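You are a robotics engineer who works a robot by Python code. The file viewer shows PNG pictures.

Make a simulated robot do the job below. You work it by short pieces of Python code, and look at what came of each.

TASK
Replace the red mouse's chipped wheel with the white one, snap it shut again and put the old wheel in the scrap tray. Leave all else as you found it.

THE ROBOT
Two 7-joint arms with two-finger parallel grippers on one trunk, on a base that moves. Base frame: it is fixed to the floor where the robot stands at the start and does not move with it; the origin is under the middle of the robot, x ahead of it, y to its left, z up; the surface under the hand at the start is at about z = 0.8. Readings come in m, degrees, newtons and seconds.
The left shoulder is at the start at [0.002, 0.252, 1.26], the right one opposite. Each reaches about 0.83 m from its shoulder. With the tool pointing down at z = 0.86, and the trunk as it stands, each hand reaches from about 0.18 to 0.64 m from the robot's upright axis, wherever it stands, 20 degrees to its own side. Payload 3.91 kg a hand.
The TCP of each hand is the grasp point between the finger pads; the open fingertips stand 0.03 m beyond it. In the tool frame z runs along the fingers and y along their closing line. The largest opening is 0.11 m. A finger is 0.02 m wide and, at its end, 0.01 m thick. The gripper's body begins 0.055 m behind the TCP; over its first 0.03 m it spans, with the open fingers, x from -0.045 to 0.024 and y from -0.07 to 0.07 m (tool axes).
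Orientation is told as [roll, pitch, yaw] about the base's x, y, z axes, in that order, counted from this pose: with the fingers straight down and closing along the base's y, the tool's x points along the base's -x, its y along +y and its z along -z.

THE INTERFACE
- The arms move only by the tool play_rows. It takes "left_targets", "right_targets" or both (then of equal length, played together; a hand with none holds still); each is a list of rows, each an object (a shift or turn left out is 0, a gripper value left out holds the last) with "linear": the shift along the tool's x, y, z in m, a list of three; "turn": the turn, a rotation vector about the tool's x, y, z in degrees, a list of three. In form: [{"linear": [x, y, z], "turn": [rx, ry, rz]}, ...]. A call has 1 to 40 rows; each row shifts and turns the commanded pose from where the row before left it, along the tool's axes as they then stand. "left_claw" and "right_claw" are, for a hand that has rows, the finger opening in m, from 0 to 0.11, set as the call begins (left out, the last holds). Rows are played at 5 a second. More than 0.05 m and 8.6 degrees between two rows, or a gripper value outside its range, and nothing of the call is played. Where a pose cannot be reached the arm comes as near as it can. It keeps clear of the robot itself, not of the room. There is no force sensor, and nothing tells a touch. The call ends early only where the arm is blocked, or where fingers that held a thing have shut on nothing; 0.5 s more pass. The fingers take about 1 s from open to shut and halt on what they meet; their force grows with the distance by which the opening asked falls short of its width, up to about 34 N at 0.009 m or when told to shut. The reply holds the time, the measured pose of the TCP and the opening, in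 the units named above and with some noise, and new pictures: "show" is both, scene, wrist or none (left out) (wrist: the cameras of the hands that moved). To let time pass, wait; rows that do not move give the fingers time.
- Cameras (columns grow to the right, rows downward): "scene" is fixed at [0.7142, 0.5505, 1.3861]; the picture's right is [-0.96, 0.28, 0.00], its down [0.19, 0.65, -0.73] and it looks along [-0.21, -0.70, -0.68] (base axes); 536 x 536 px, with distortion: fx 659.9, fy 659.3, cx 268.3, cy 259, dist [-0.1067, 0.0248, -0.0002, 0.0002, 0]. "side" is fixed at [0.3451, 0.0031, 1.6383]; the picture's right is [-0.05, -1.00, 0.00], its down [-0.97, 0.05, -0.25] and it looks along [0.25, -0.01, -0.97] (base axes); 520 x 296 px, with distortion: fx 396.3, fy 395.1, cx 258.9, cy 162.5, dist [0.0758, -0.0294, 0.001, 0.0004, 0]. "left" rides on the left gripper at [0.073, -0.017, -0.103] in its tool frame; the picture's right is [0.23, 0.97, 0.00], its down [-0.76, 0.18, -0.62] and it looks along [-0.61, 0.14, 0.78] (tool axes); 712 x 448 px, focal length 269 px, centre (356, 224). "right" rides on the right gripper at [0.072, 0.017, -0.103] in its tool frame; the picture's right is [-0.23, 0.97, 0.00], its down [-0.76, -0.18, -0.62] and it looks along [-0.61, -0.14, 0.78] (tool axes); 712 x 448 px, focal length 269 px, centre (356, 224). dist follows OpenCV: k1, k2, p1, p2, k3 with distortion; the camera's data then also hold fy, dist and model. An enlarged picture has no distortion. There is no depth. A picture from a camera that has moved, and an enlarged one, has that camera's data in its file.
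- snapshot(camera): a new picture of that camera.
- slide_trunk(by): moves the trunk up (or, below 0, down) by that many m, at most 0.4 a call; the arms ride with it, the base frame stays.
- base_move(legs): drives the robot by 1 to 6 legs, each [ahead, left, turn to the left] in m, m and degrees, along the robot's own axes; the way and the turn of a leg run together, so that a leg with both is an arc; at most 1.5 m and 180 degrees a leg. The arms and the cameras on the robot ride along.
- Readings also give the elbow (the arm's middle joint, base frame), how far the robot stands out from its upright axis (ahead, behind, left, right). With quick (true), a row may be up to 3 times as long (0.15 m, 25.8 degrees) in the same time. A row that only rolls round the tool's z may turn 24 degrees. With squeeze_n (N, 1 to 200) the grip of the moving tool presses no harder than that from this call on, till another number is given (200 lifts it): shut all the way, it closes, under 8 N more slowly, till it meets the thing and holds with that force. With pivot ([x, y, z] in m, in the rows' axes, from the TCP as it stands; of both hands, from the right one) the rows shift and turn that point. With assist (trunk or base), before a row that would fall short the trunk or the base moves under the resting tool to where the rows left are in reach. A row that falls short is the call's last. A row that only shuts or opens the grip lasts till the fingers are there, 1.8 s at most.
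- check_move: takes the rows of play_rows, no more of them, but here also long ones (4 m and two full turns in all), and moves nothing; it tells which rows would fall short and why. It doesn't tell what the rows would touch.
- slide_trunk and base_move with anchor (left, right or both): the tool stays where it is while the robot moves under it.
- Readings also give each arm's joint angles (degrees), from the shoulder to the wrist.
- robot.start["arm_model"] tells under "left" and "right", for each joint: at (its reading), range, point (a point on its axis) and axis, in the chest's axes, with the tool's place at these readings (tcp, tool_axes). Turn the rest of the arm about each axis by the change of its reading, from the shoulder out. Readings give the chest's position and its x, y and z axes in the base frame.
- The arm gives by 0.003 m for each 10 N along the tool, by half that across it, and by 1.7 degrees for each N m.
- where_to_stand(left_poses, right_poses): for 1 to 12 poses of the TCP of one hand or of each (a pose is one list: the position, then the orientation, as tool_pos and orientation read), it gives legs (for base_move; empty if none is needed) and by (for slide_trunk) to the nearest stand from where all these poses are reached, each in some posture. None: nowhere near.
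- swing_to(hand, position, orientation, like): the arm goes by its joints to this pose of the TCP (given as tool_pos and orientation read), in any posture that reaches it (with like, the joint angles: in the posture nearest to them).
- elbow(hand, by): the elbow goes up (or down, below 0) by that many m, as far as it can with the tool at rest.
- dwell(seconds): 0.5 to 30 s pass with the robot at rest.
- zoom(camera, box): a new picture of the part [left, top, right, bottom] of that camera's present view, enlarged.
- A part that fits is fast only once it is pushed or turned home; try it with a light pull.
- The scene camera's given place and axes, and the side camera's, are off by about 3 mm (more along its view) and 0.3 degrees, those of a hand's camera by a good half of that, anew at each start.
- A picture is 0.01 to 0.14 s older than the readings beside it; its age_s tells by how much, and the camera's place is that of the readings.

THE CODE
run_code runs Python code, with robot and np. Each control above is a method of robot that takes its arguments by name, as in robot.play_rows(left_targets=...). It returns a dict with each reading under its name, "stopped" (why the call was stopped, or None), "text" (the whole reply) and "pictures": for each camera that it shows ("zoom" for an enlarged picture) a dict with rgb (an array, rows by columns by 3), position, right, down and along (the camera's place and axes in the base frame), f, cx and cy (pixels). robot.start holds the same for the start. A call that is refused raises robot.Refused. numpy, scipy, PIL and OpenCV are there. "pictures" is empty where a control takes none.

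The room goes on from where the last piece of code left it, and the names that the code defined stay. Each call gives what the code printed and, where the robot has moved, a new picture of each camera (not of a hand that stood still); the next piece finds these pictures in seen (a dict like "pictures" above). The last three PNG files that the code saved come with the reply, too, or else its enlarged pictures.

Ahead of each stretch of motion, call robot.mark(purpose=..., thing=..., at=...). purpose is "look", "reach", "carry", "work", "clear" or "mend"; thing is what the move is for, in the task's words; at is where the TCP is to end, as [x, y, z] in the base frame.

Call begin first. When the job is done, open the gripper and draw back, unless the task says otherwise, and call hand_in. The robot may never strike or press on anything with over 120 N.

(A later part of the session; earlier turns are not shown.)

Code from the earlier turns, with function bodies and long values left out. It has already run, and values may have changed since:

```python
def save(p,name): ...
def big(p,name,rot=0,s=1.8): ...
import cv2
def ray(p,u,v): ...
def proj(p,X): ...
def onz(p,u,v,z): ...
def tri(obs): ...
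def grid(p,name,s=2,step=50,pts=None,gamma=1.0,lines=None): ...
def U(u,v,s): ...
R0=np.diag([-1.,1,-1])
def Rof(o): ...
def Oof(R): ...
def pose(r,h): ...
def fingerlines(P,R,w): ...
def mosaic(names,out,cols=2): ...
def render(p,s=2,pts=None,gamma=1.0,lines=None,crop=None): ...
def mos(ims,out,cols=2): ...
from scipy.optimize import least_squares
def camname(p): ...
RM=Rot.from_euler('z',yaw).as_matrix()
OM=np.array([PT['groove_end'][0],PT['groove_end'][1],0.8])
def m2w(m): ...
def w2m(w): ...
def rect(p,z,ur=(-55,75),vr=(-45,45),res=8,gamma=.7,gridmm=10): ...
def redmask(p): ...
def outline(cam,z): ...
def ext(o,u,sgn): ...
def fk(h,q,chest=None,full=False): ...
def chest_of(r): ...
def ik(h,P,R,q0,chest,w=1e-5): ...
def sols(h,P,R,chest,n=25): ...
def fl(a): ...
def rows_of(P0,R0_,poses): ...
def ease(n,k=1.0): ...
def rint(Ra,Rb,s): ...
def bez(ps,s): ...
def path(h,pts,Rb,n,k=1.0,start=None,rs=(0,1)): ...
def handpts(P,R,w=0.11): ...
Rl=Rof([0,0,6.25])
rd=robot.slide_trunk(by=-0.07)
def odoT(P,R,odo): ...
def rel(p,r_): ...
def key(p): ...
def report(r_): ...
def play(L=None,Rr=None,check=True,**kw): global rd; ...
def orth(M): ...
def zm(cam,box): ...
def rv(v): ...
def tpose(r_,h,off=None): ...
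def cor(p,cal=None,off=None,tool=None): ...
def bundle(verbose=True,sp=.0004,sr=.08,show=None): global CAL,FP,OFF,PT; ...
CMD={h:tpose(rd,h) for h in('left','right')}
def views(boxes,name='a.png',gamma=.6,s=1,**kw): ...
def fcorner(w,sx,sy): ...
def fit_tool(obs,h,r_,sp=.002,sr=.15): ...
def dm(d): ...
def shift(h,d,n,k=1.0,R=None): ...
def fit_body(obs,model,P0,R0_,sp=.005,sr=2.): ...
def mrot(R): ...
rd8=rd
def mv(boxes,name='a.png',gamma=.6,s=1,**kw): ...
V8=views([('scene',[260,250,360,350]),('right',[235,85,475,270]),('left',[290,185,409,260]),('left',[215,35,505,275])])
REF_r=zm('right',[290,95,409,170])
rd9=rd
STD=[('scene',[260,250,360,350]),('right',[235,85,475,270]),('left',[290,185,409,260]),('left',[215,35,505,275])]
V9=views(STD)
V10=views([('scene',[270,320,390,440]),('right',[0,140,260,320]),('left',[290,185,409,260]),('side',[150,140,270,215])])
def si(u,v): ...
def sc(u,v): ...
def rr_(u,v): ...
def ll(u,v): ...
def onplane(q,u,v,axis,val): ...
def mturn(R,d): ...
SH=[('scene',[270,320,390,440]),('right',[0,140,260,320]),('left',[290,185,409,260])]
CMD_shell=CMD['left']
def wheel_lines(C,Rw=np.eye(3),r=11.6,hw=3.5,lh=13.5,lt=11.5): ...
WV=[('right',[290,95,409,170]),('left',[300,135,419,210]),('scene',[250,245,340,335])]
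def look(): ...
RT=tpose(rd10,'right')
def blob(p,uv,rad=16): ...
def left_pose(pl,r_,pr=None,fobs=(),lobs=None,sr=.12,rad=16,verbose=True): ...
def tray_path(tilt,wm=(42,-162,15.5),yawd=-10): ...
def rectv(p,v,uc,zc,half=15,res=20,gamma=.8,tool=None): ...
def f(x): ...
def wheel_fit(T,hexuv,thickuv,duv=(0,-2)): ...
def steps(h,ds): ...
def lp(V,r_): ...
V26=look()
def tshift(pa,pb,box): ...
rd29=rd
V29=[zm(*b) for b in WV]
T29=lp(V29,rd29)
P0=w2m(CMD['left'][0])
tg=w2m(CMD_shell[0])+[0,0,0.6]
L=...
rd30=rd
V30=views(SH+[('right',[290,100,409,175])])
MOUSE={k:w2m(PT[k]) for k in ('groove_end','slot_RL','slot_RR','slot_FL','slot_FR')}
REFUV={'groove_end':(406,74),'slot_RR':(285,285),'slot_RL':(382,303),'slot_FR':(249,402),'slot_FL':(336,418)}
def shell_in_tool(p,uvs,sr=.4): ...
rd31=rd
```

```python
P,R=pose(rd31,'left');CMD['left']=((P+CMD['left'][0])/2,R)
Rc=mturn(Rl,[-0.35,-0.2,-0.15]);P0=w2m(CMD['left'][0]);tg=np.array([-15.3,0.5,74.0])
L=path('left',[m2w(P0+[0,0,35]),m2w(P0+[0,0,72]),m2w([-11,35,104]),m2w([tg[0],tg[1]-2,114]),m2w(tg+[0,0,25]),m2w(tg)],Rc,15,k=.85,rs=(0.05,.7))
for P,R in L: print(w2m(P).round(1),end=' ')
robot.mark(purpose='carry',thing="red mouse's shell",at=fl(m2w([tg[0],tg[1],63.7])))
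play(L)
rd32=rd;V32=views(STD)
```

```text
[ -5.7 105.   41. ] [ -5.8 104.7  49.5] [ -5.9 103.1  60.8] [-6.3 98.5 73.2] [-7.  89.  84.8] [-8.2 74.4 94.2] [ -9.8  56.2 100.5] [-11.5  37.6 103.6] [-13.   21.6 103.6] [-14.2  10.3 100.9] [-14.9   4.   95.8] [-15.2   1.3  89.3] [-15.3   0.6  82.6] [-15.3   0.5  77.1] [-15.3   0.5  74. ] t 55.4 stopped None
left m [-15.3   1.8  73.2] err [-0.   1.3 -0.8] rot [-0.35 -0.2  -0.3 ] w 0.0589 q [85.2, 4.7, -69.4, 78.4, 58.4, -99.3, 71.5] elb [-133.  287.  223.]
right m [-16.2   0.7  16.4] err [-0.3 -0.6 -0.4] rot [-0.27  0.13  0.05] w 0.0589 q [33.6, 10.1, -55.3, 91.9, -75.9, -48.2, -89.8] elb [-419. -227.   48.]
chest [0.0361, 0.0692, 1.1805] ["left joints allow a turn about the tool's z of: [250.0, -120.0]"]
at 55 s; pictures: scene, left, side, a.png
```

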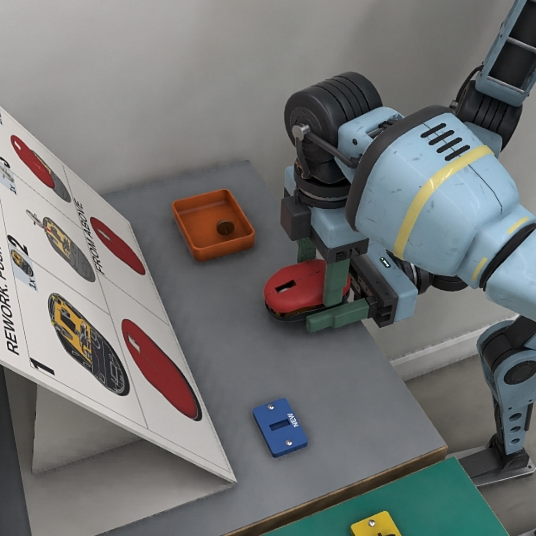

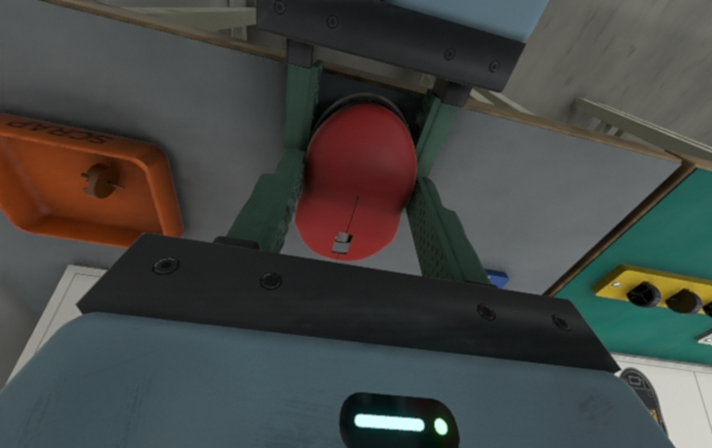

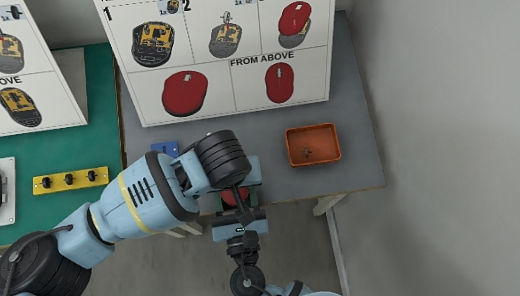

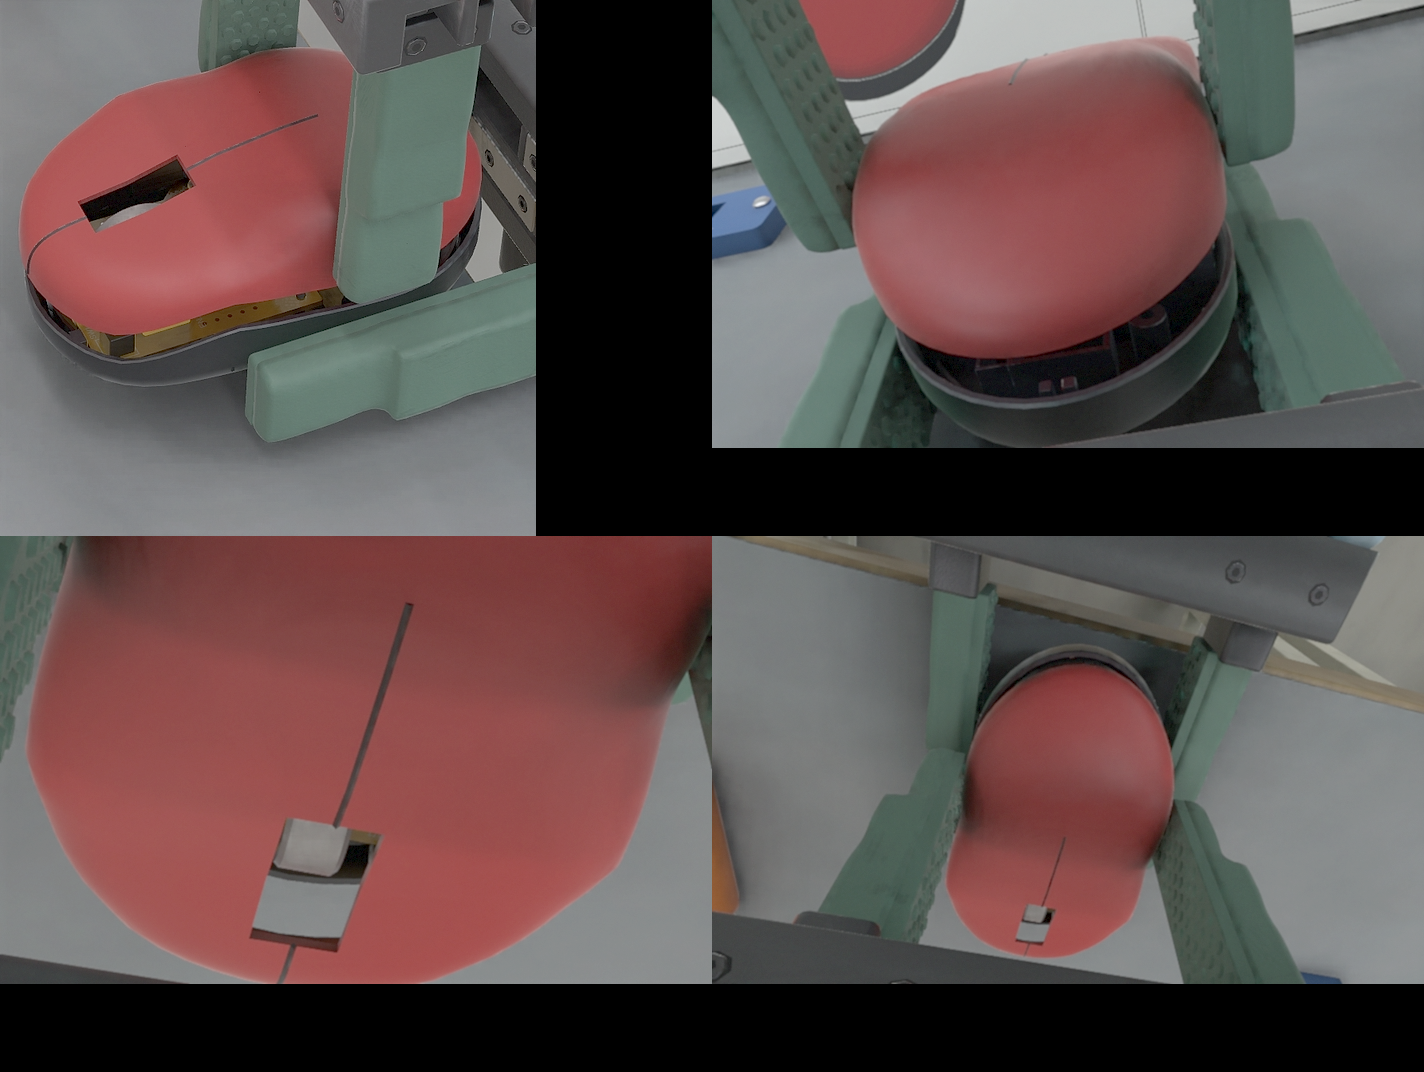

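```python
def redness(p):
    a=np.asarray(p['rgb']).astype(np.float32);return np.clip((a[...,0]-a[...,1]-np.abs(a[...,1]-a[...,2])),0,None)/ (a[...,0]+25)
def tm(a,b,uv,guess,h=10,m=10):
    u,v=np.round(uv).astype(int);gu,gv=np.round(guess).astype(int)
    res=cv2.matchTemplate(b[gv-h-m:gv+h+m+1,gu-h-m:gu+h+m+1],a[v-h:v+h+1,u-h:u+h+1],cv2.TM_CCOEFF_NORMED)
    j,i=np.unravel_index(np.argmax(res[1:-1,1:-1]),(2*m-1,2*m-1));j+=1;i+=1
    du=0.5*(res[j,i-1]-res[j,i+1])/(res[j,i-1]-2*res[j,i]+res[j,i+1]);dv=0.5*(res[j-1,i]-res[j+1,i])/(res[j-1,i]-2*res[j,i]+res[j+1,i])
    return np.array(uv)+[gu-u+i-m+du,gv-v+j-m+dv],res[j,i]
MOUSE['front']=np.array([66.1,0,10.5])
qs8=cor(V8[0]);qr8=cor(V8[1],tool=RT);qR=cor(REF_r,tool=RT)
S8={'groove_end':(317,140),'slot_RL':(198,211),'slot_RR':(180,182),'slot_FL':(100,260),'slot_FR':(82,229),'front':(34,301)}
P8,R8,c=fit_body([(qs8,*uv,k) for k,uv in S8.items()]+[(qr8,315,136,'groove_end')],MOUSE,m2w([-16,1,16.4]),RM,sr=.3);print(w2m(P8),mrot(R8),c)
def gray(p): return np.asarray(p['rgb']).astype(np.float32).mean(2)
def shell_off(V,guess):
    pr=zm('right',[290,95,409,170])
    hs,_=tm(gray(V8[0]),gray(V[0]),(258,430),(258,430),22,12);hs-=[258,430]
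    hs2,_=tm(gray(V8[0]),gray(V[0]),(490,158),(490,158),10,12);hs2-=[490,158]
    obs=[]
    for k,uv in S8.items():
        X=P8+R8@MOUSE[k]/1000;g=uv+proj(qs8,X+dm(guess))-proj(qs8,X)+hs
        n,s=tm(redness(V8[0]),redness(V[0]),uv,g,7,8);obs.append((qs8,X,n-uv-hs,s,k))
    X=P8+R8@MOUSE['groove_end']/1000;uv=proj(qR,X);n,s=tm(redness(REF_r),redness(pr),uv,proj(qR,X+dm(guess)),12,20);obs.append((qR,X,n-uv,s,'r'))
    def f(x):
        r=[]
        for q,X,d,s,k in obs:
            if s>.6 and k!='front': r+=list((proj(q,P8+dm(x[:3])+rv(RM@np.radians(x[3:]))@(X-P8))-proj(q,X)-d)/(.4 if k!='r' else 1))
        return np.r_[r,x[3:]/.3]
    s=least_squares(f,np.r_[guess,0,0,0],loss='soft_l1');print('holder px',hs.round(1),hs2.round(1),[round(float(o[3]),2) for o in obs]);print('shell off',s.x.round(2),'cost',round(s.cost,1));return s.x,pr
print(proj(qR,P8+R8@MOUSE['groove_end']/1000+dm([0.5,1.5,8.5])))
try: x,pr=shell_off(V32,np.array([0.5,1.5,8.5]))
except Exception as e: print(e)
P,R,c=fit_body([(qs8,318,116,'groove_end'),(qs8,196,185,'slot_RL'),(qs8,179,156,'slot_RR'),(qs8,95,233,'slot_FL'),(qs8,78,201,'slot_FR'),(qs8,28,273,'front'),(qr8,298,85,'groove_end')],MOUSE,m2w([-16,1,25]),R8,sr=.3);print(w2m(P)-w2m(P8),mrot(R)-mrot(R8),c)
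```

```text
[-15.9998   0.9276  17.6328] [-0.17  0.09 -0.4 ] 26.115101449624447
[230.5814 147.1244]
holder px [ 0.1 -0.2] [ 0.1 -0.1] [0.96, 0.88, 0.95, 0.96, 0.88, 0.98, 0.97]
shell off [ 1.32  0.4   8.06 -0.29 -0.42 -0.56] cost 8.1
[0.9899 0.4092 8.065 ] [-0.38 -0.35 -1.03] 36.602769240038164
at 55 s; pictures: 259_zoom.png
```

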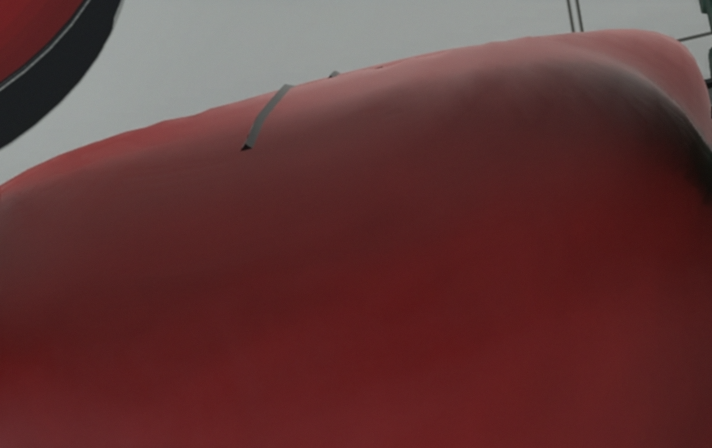

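```python
mos([render(REF_r,2,gamma=.7).crop((400,200,800,600)),render(pr,2,gamma=.7).crop((400,200,800,600)),render(V8[0],4,gamma=.7).crop((1050,380,1450,780)),render(V32[0],4,gamma=.7).crop((1050,380,1450,780))],'a.png',4)
T8=(pose(rd8,'left')[0],mturn(Rl,[-0.4,-0.25,-0.15]));ql=cor(V8[3],tool=T8)
def tool_off(V,r_,guess):
    obs=[]
    for uv,z in(((535,49),41),((622,73),41),((240,66),29),((550,146),29)):
        X=onz(ql,*uv,0.8+z/1000);g=proj(ql,X-dm(guess));n,s=tm(gray(V8[3]),gray(V[3]),uv,g,14,10);obs.append((X,n,s))
    Rn=pose(r_,'left')[1]
    def f(x):
        q=cor(V8[3],tool=(T8[0]+dm(x[:3]),mturn(Rn,x[3:])));return np.r_[np.concatenate([(proj(q,X)-n)/.4 for X,n,s in obs]),x[3:]/.1]
    s=least_squares(f,np.r_[guess,0,0,0],loss='soft_l1');print('tool off',s.x.round(2),round(s.cost,1),[round(float(o[2]),2) for o in obs]);return s.x
tool_off(V9,rd9,np.array([0,0,10.]));tool_off(V32,rd32,np.array([1,1,8.]))
```

```text
tool off [ 0.44 -0.77  9.42  0.03 -0.02 -0.  ] 1.8 [0.89, 0.89, 0.96, 0.97]
tool off [ 1.07  0.53  8.88  0.03 -0.01 -0.05] 2.4 [0.9, 0.89, 0.97, 0.97]
at 55 s; pictures: a.png
```

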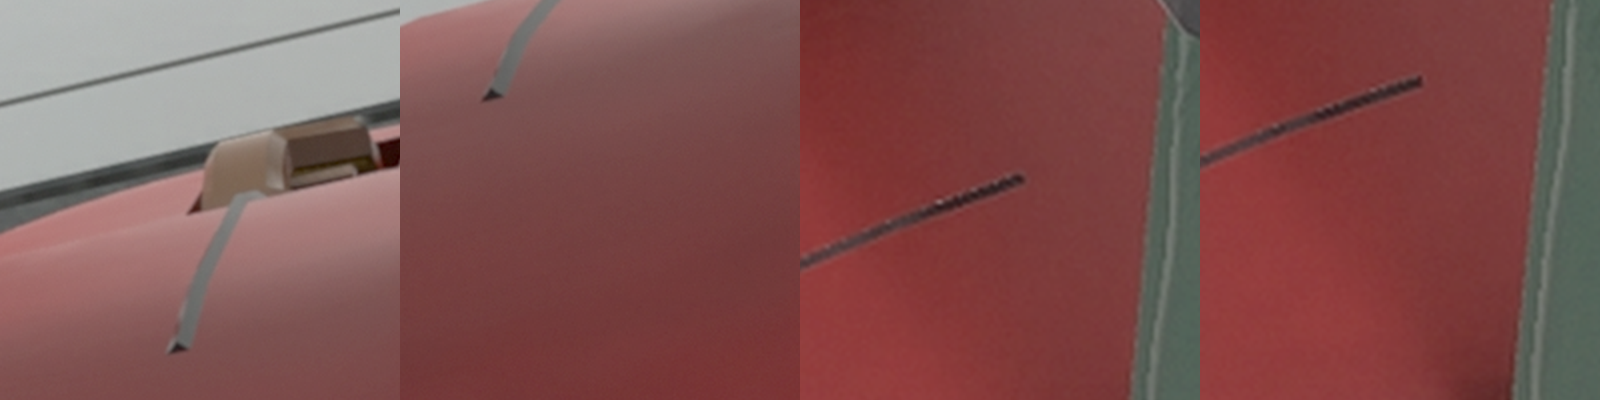

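```python
P,R=CMD['left'];piv=P+dm([10,0,-33]);dR=rv(RM@np.radians([0.3,0.35,0.4]))
Pn=piv+dR@(P-piv)+dm([-1.0,-0.4,0]);Rn=dR@R
play([(Pn+dm([0.3,0.1,-1.2]),rint(R,Rn,.7))]+[(Pn+dm([0,0,z]),Rn) for z in(-3.2,-5.2,-6.8,-7.7)],check=False)
rd33=rd;V33=views(STD);x,pr=shell_off(V33,np.array([0,0,0.5]));tool_off(V33,rd33,np.array([0,0,1.]))
```

```text
t 56.6 stopped None
left m [-15.7   1.7  66.3] err [ 0.4  1.8 -0.1] rot [-0.45 -0.15 -0.2 ] w 0.0589 q [84.7, 4.5, -69.6, 77.6, 58.2, -99.0, 71.6] elb [-138.  287.  223.]
right m [-16.2   0.8  16.2] err [-0.3 -0.5 -0.6] rot [-0.26  0.15  0.15] w 0.0589 q [33.6, 10.1, -55.3, 91.9, -75.9, -48.2, -89.9] elb [-419. -227.   48.]
chest [0.0361, 0.0692, 1.1805] ["left joints allow a turn about the tool's z of: [250.0, -120.0]"]
holder px [0.2 0.6] [-0.2  0.5] [0.96, 0.88, 0.94, 0.96, 0.87, 0.99, 0.96]
shell off [ 0.34  0.27  1.47 -0.17 -0.11 -0.08] cost 4.4
tool off [ 0.36  0.06  2.58  0.01  0.01 -0.09] 1.8 [0.94, 0.95, 0.97, 0.96]
at 57 s; pictures: scene, right, left, side, a.png
```

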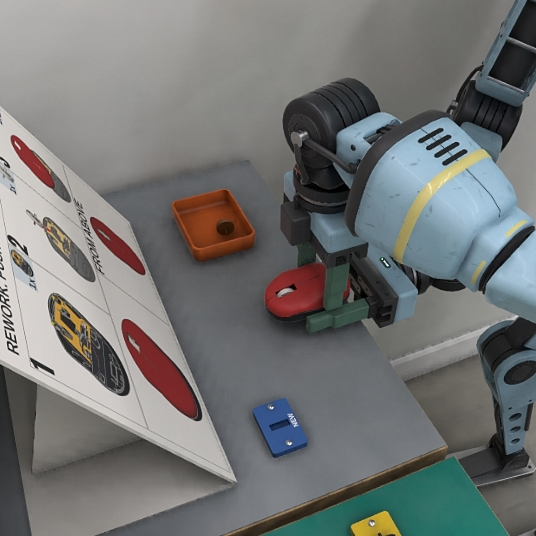

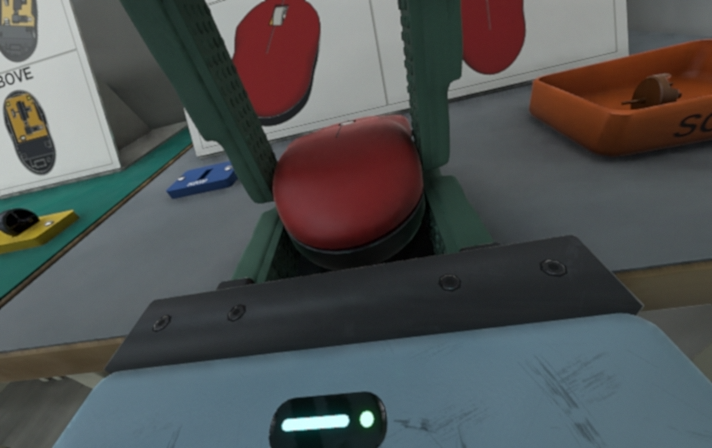

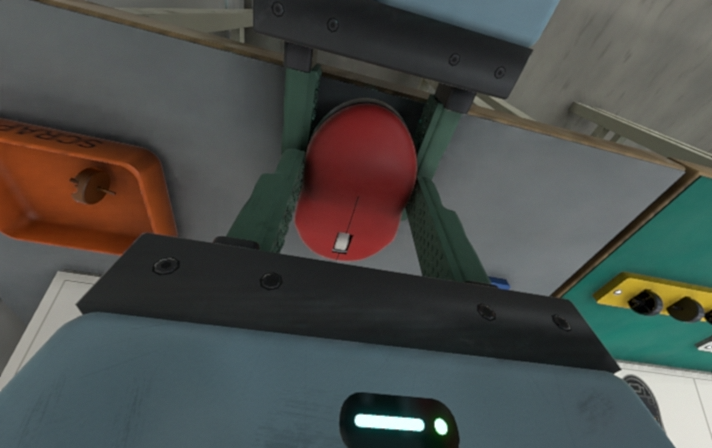

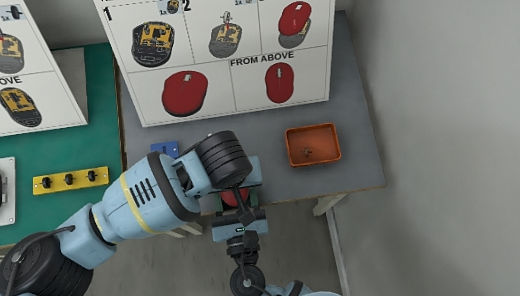

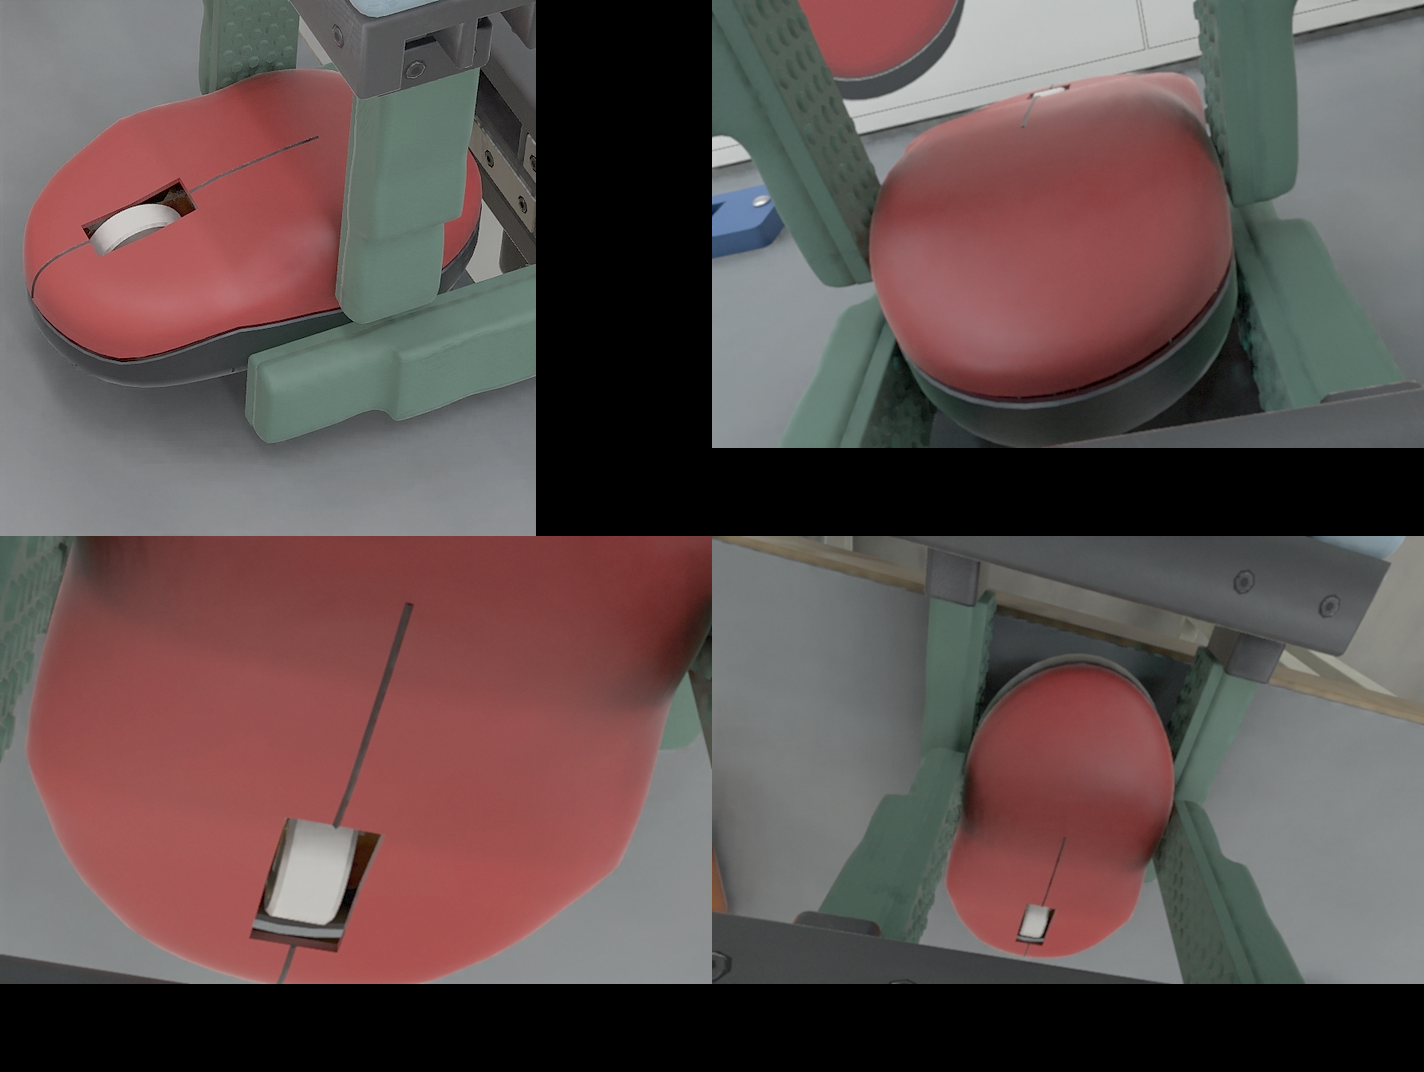

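```python
robot.mark(purpose='work',thing="red mouse's shell",at=fl(CMD['left'][0]+dm([0,0,-5.5])))
play(shift('left',[-0.2,-0.25,-5.5],5,k=.5),check=False)
rd34=rd;V34=views(STD);x,pr=shell_off(V34,np.array([0,0,0.3]));tool_off(V34,rd34,np.array([0,0,1.]))
```

```text
t 58.0 stopped None
left m [-15.3   0.4  64.9] err [1.  0.8 4. ] rot [-0.35 -0.15 -0.2 ] w 0.0589 q [84.6, 4.3, -69.7, 77.2, 58.0, -98.8, 71.4] elb [-137.  283.  221.]
right m [-16.3  -0.4  14.7] err [-0.4 -1.7 -2.1] rot [-0.42  0.27  0.15] w 0.0589 q [33.6, 10.1, -55.3, 91.6, -75.9, -48.2, -89.8] elb [-419. -227.   48.]
chest [0.0361, 0.0692, 1.1805] ["left joints allow a turn about the tool's z of: [250.0, -120.0]"]
holder px [-1.8  3.9] [-2.   3.4] [0.95, 0.9, 0.96, 0.97, 0.83, 0.99, 0.97]
shell off [ 0.48  0.06  0.76 -0.1  -0.17  0.1 ] cost 5.8
tool off [ 0.5  -0.12  1.69  0.02 -0.   -0.04] 0.7 [0.92, 0.92, 0.98, 0.96]
at 58 s; pictures: scene, right, side, a.png
```

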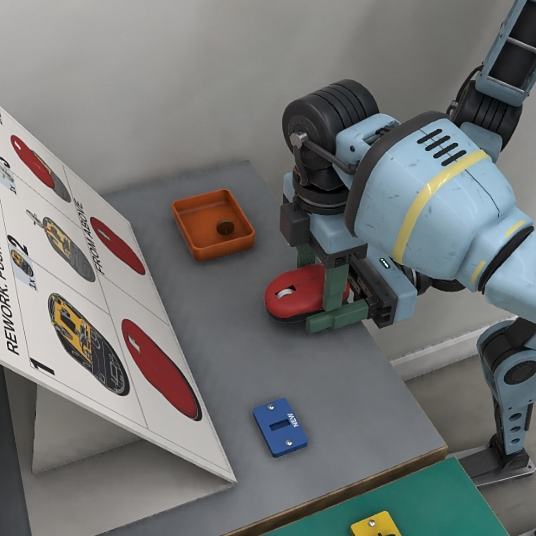

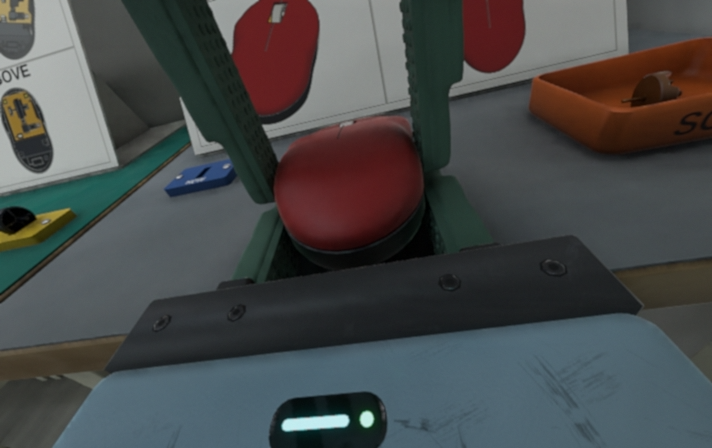

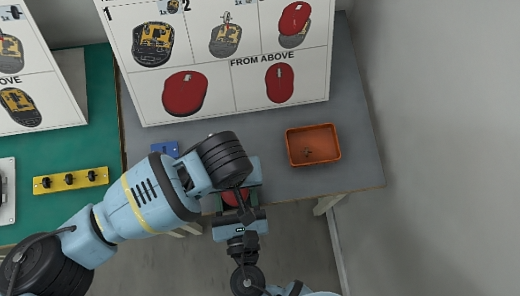

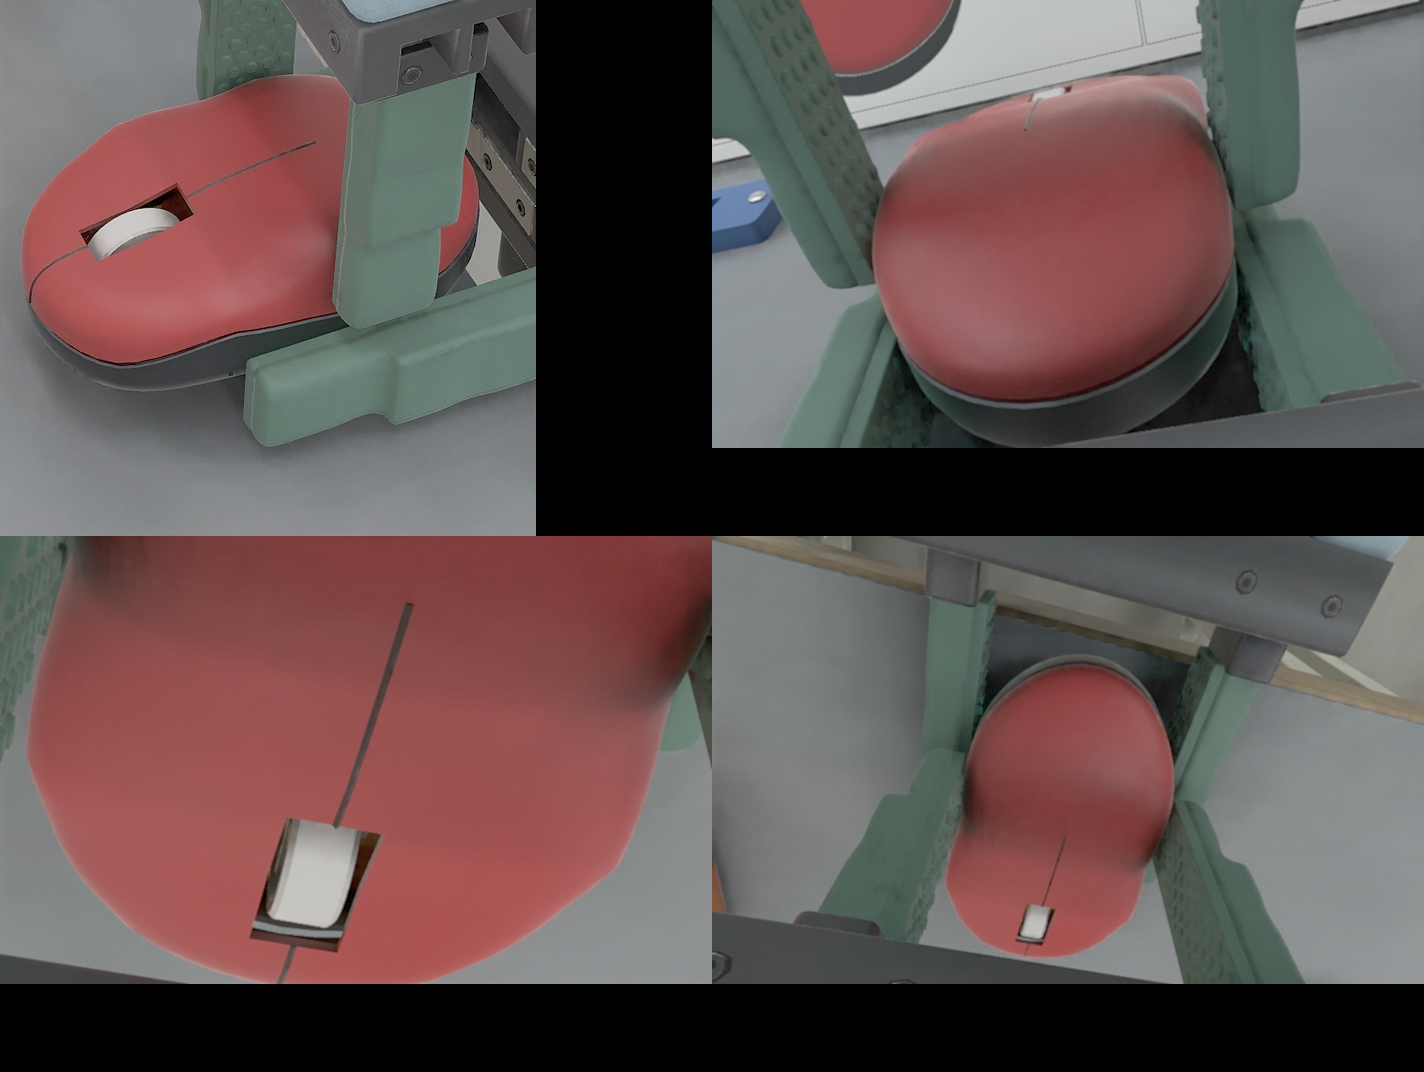

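```python
play(shift('left',[-0.4,0,-4.5],4,k=.5),check=False)
rd35=rd;V35=views(STD);x,pr=shell_off(V35,np.array([0,0,0.3]));tool_off(V35,rd35,np.array([0,0,1.]))
```

```text
t 59.0 stopped None
left m [-15.3   0.3  61.5] err [1.4 0.7 5.1] rot [-0.15  0.05 -0.3 ] w 0.0589 q [84.5, 4.1, -69.8, 76.7, 57.9, -98.7, 71.2] elb [-140.  282.  220.]
right m [-15.9  -1.   14.7] err [-0.  -2.3 -2.1] rot [-0.55  0.24  0.15] w 0.0589 q [33.7, 10.1, -55.4, 91.4, -76.1, -48.2, -89.6] elb [-419. -227.   48.]
chest [0.0361, 0.0692, 1.1805] ["left joints allow a turn about the tool's z of: [250.0, -120.0]"]
holder px [-3.9  7.6] [-4.1  7. ] [0.96, 0.83, 0.91, 0.96, 0.88, 1.0, 0.99]
shell off [ 0.04 -0.   -0.06 -0.08  0.06  0.22] cost 7.3
tool off [ 0.11 -0.35  1.15  0.02 -0.   -0.  ] 1.3 [0.94, 0.93, 0.98, 0.97]
at 59 s; pictures: scene, right, side, a.png
```

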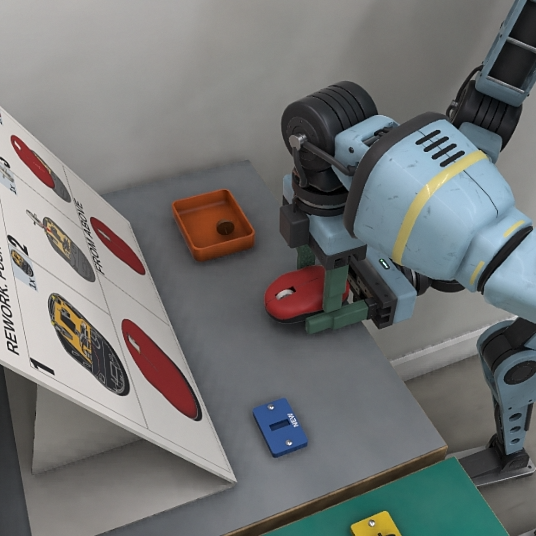

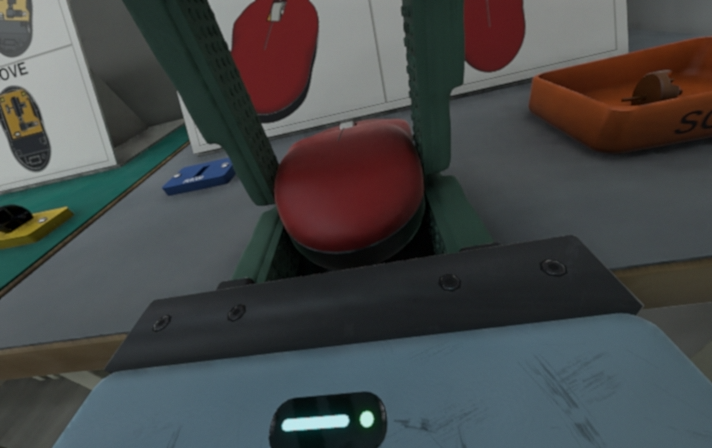

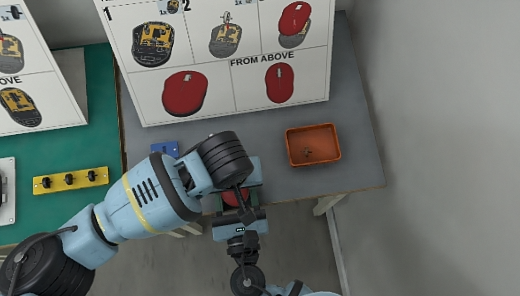

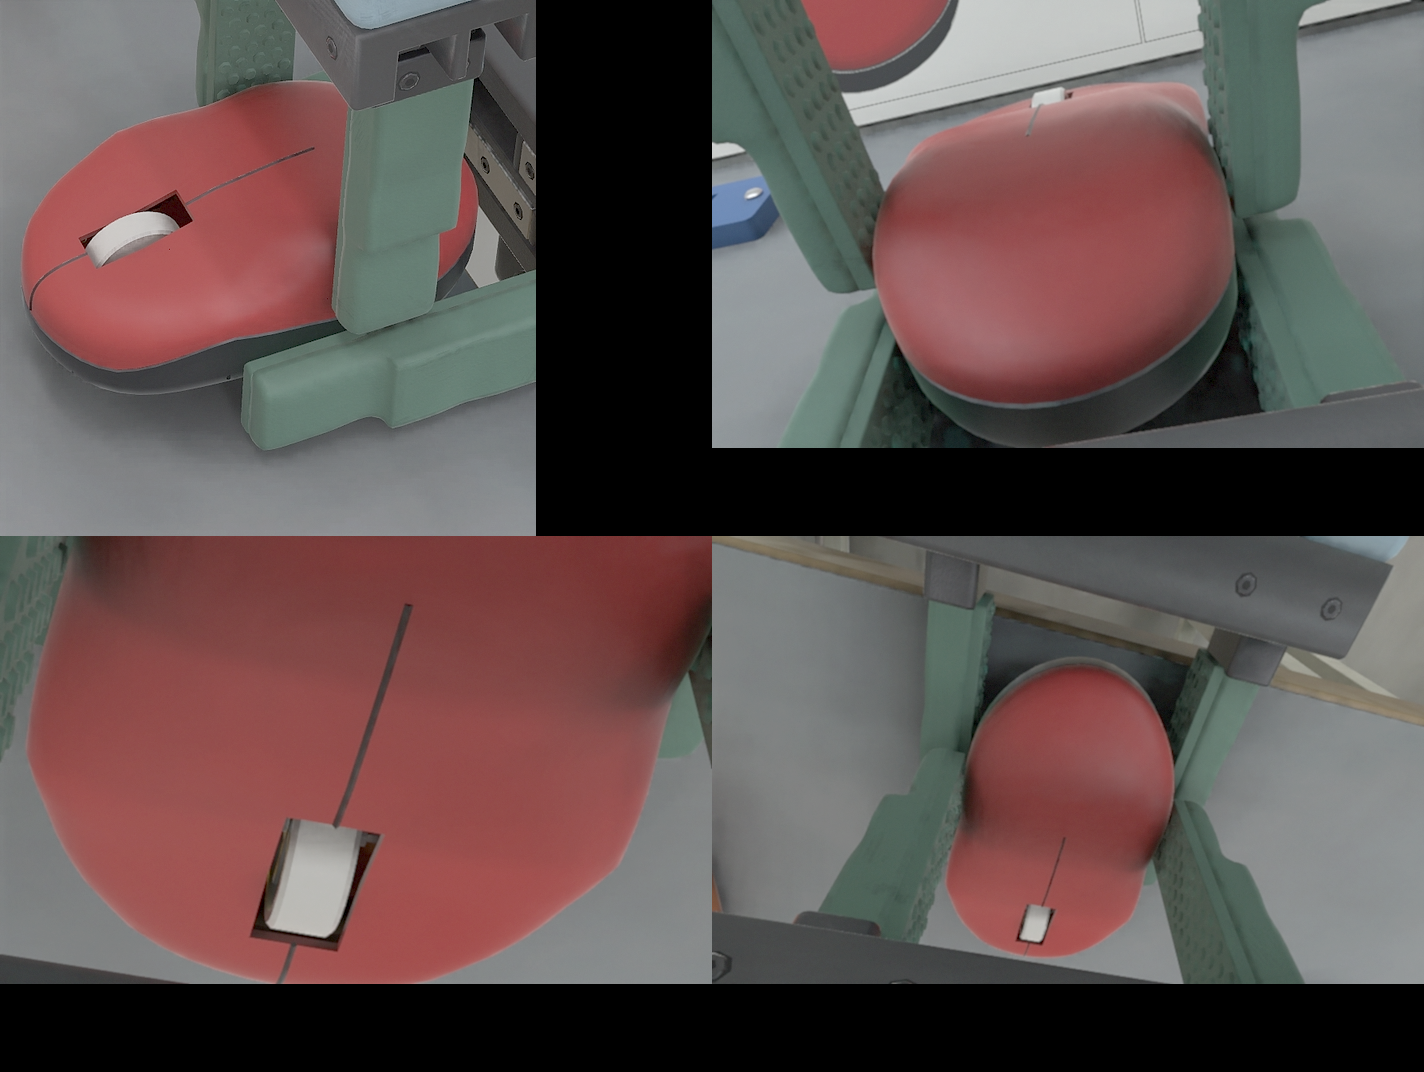

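```python
play(shift('left',[0,0,10.0],5,k=.8),check=False)
rd36=rd;V36=views(STD);x,pr=shell_off(V36,np.array([0,0,0.3]));tool_off(V36,rd36,np.array([0,0,1.]))
```

```text
t 60.3 stopped None
left m [-16.4   2.1  66.3] err [ 0.3  2.5 -0.1] rot [-0.05 -0.25 -0.2 ] w 0.0589 q [84.7, 4.2, -69.6, 77.3, 57.9, -99.3, 71.6] elb [-137.  283.  226.]
right m [-15.5  -0.1  18.4] err [ 0.4 -1.5  1.6] rot [-0.5  -0.    0.05] w 0.0589 q [33.6, 10.1, -55.3, 92.0, -75.9, -48.2, -90.1] elb [-419. -227.   48.]
chest [0.0361, 0.0692, 1.1805] ["left joints allow a turn about the tool's z of: [250.0, -120.0]"]
holder px [-0.8 -4. ] [-0.1 -3.1] [0.97, 0.85, 0.97, 0.96, 0.91, 1.0, 0.99]
shell off [-0.19 -0.04  0.03 -0.1   0.07  0.13] cost 5.1
tool off [-0.03 -0.41  1.51  0.01  0.02 -0.09] 1.8 [0.95, 0.93, 0.97, 0.98]
at 60 s; pictures: scene, right, left, side, a.png
```

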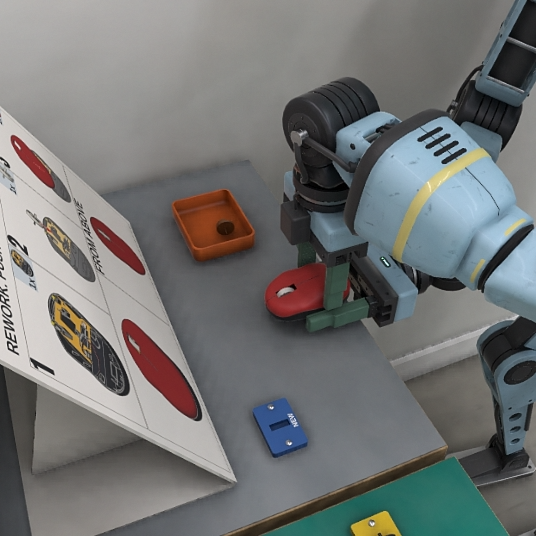

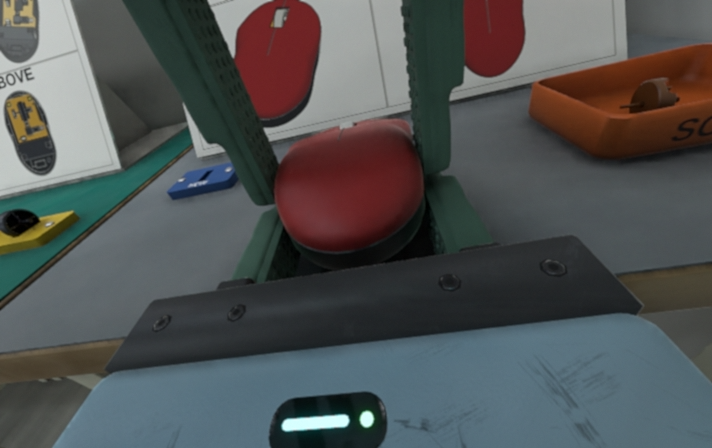

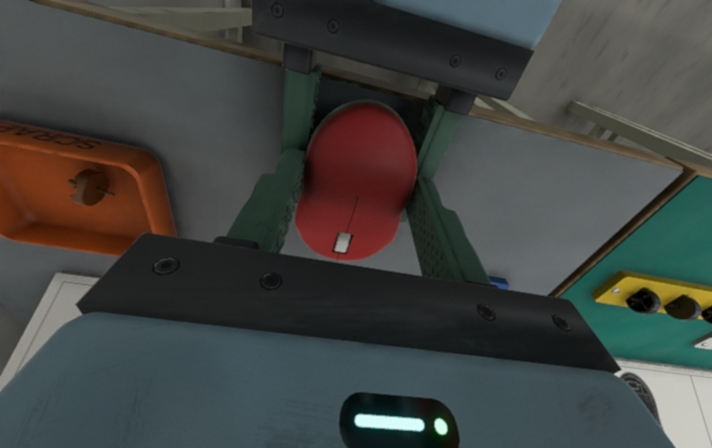

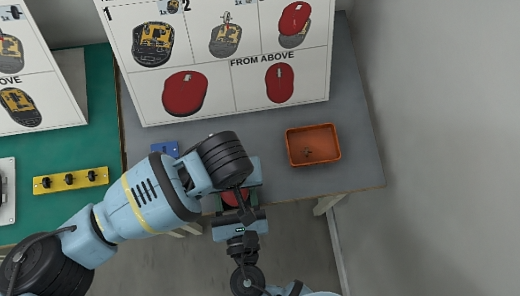

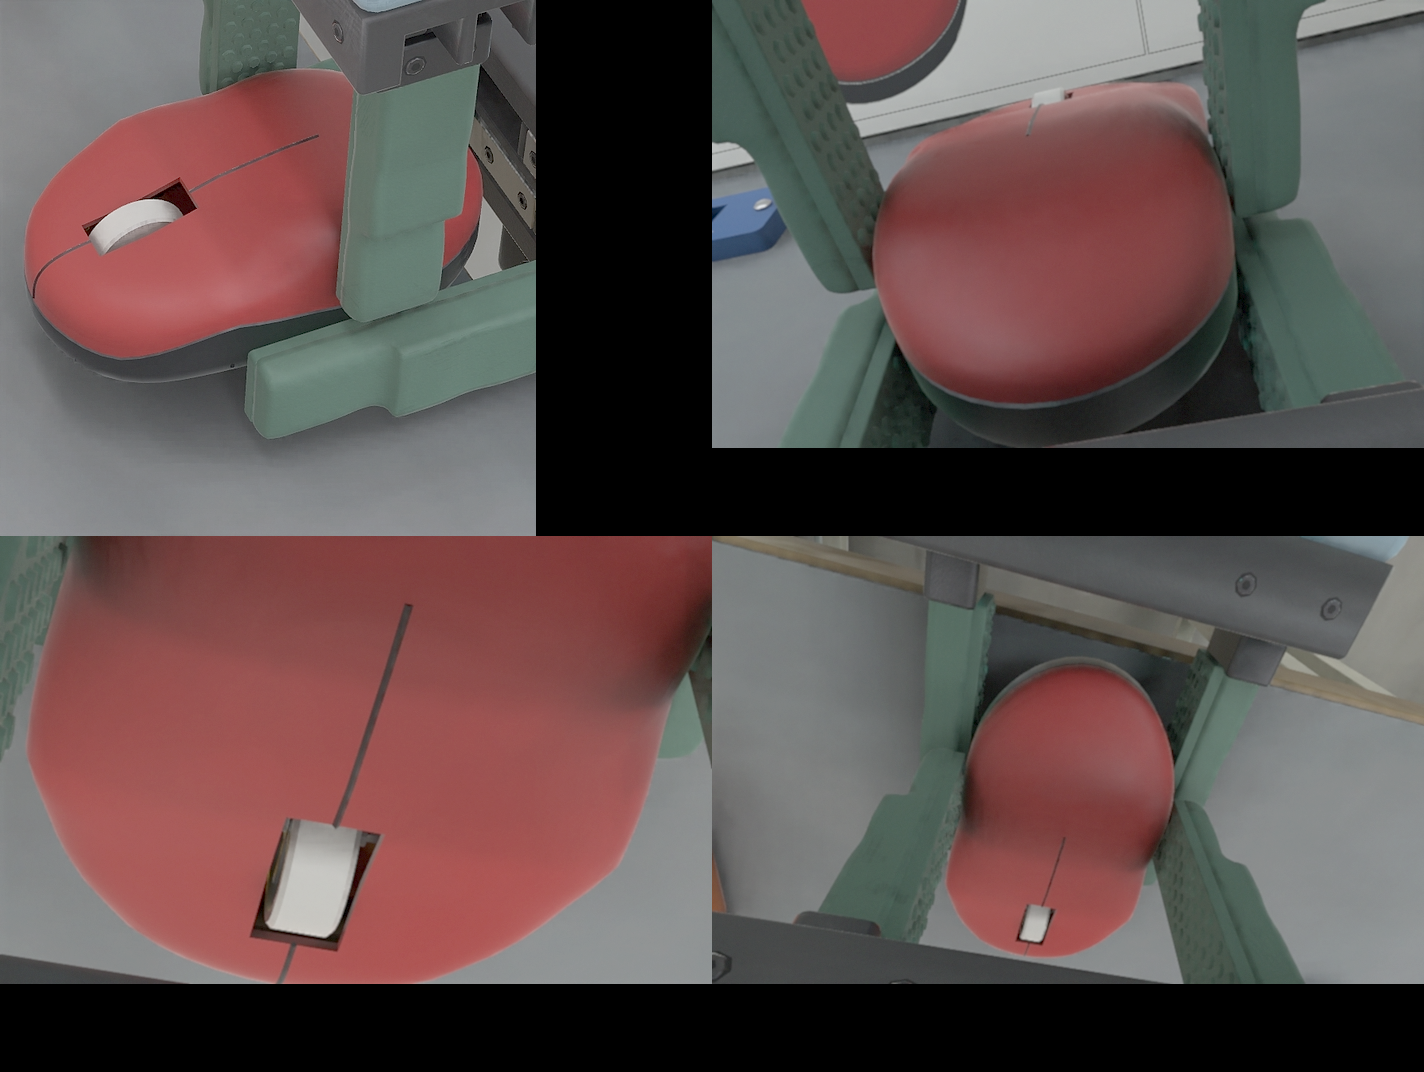

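```python
robot.mark(purpose='clear',thing="red mouse's base",at=fl(m2w([-78,6,24])))
play(shift('left',[0,0,-2.0],1),shift('right',[0,0,0],1),right_claw=0.09,check=False)
assert rd['right_gripper_width']>0.07
rd37=rd;V37=views(STD)
X=tri([(cor(V8[0]),317,140),(cor(V8[1],tool=RT),315,136)])[0];print(w2m(X))
```

```text
t 61.1 stopped None
left m [-16.7   1.1  65. ] err [0.  1.5 0.6] rot [-0.45 -0.05 -0.2 ] w 0.0589 q [84.4, 4.3, -69.5, 77.4, 57.9, -98.8, 71.5] elb [-140.  283.  220.]
right m [-16.    0.8  17.3] err [-0.1 -0.5  0.5] rot [-0.3   0.    0.05] w 0.0897 q [33.6, 10.1, -55.4, 91.8, -76.1, -48.3, -89.9] elb [-419. -227.   48.]
chest [0.0361, 0.0692, 1.1805] ["left joints allow a turn about the tool's z of: [250.0, -120.0]", "right joints allow a turn about the tool's z of: [260.0, -90.0]"]
[-16.1137   1.1146  52.3967]
at 61 s; pictures: scene, right, side, a.png
```

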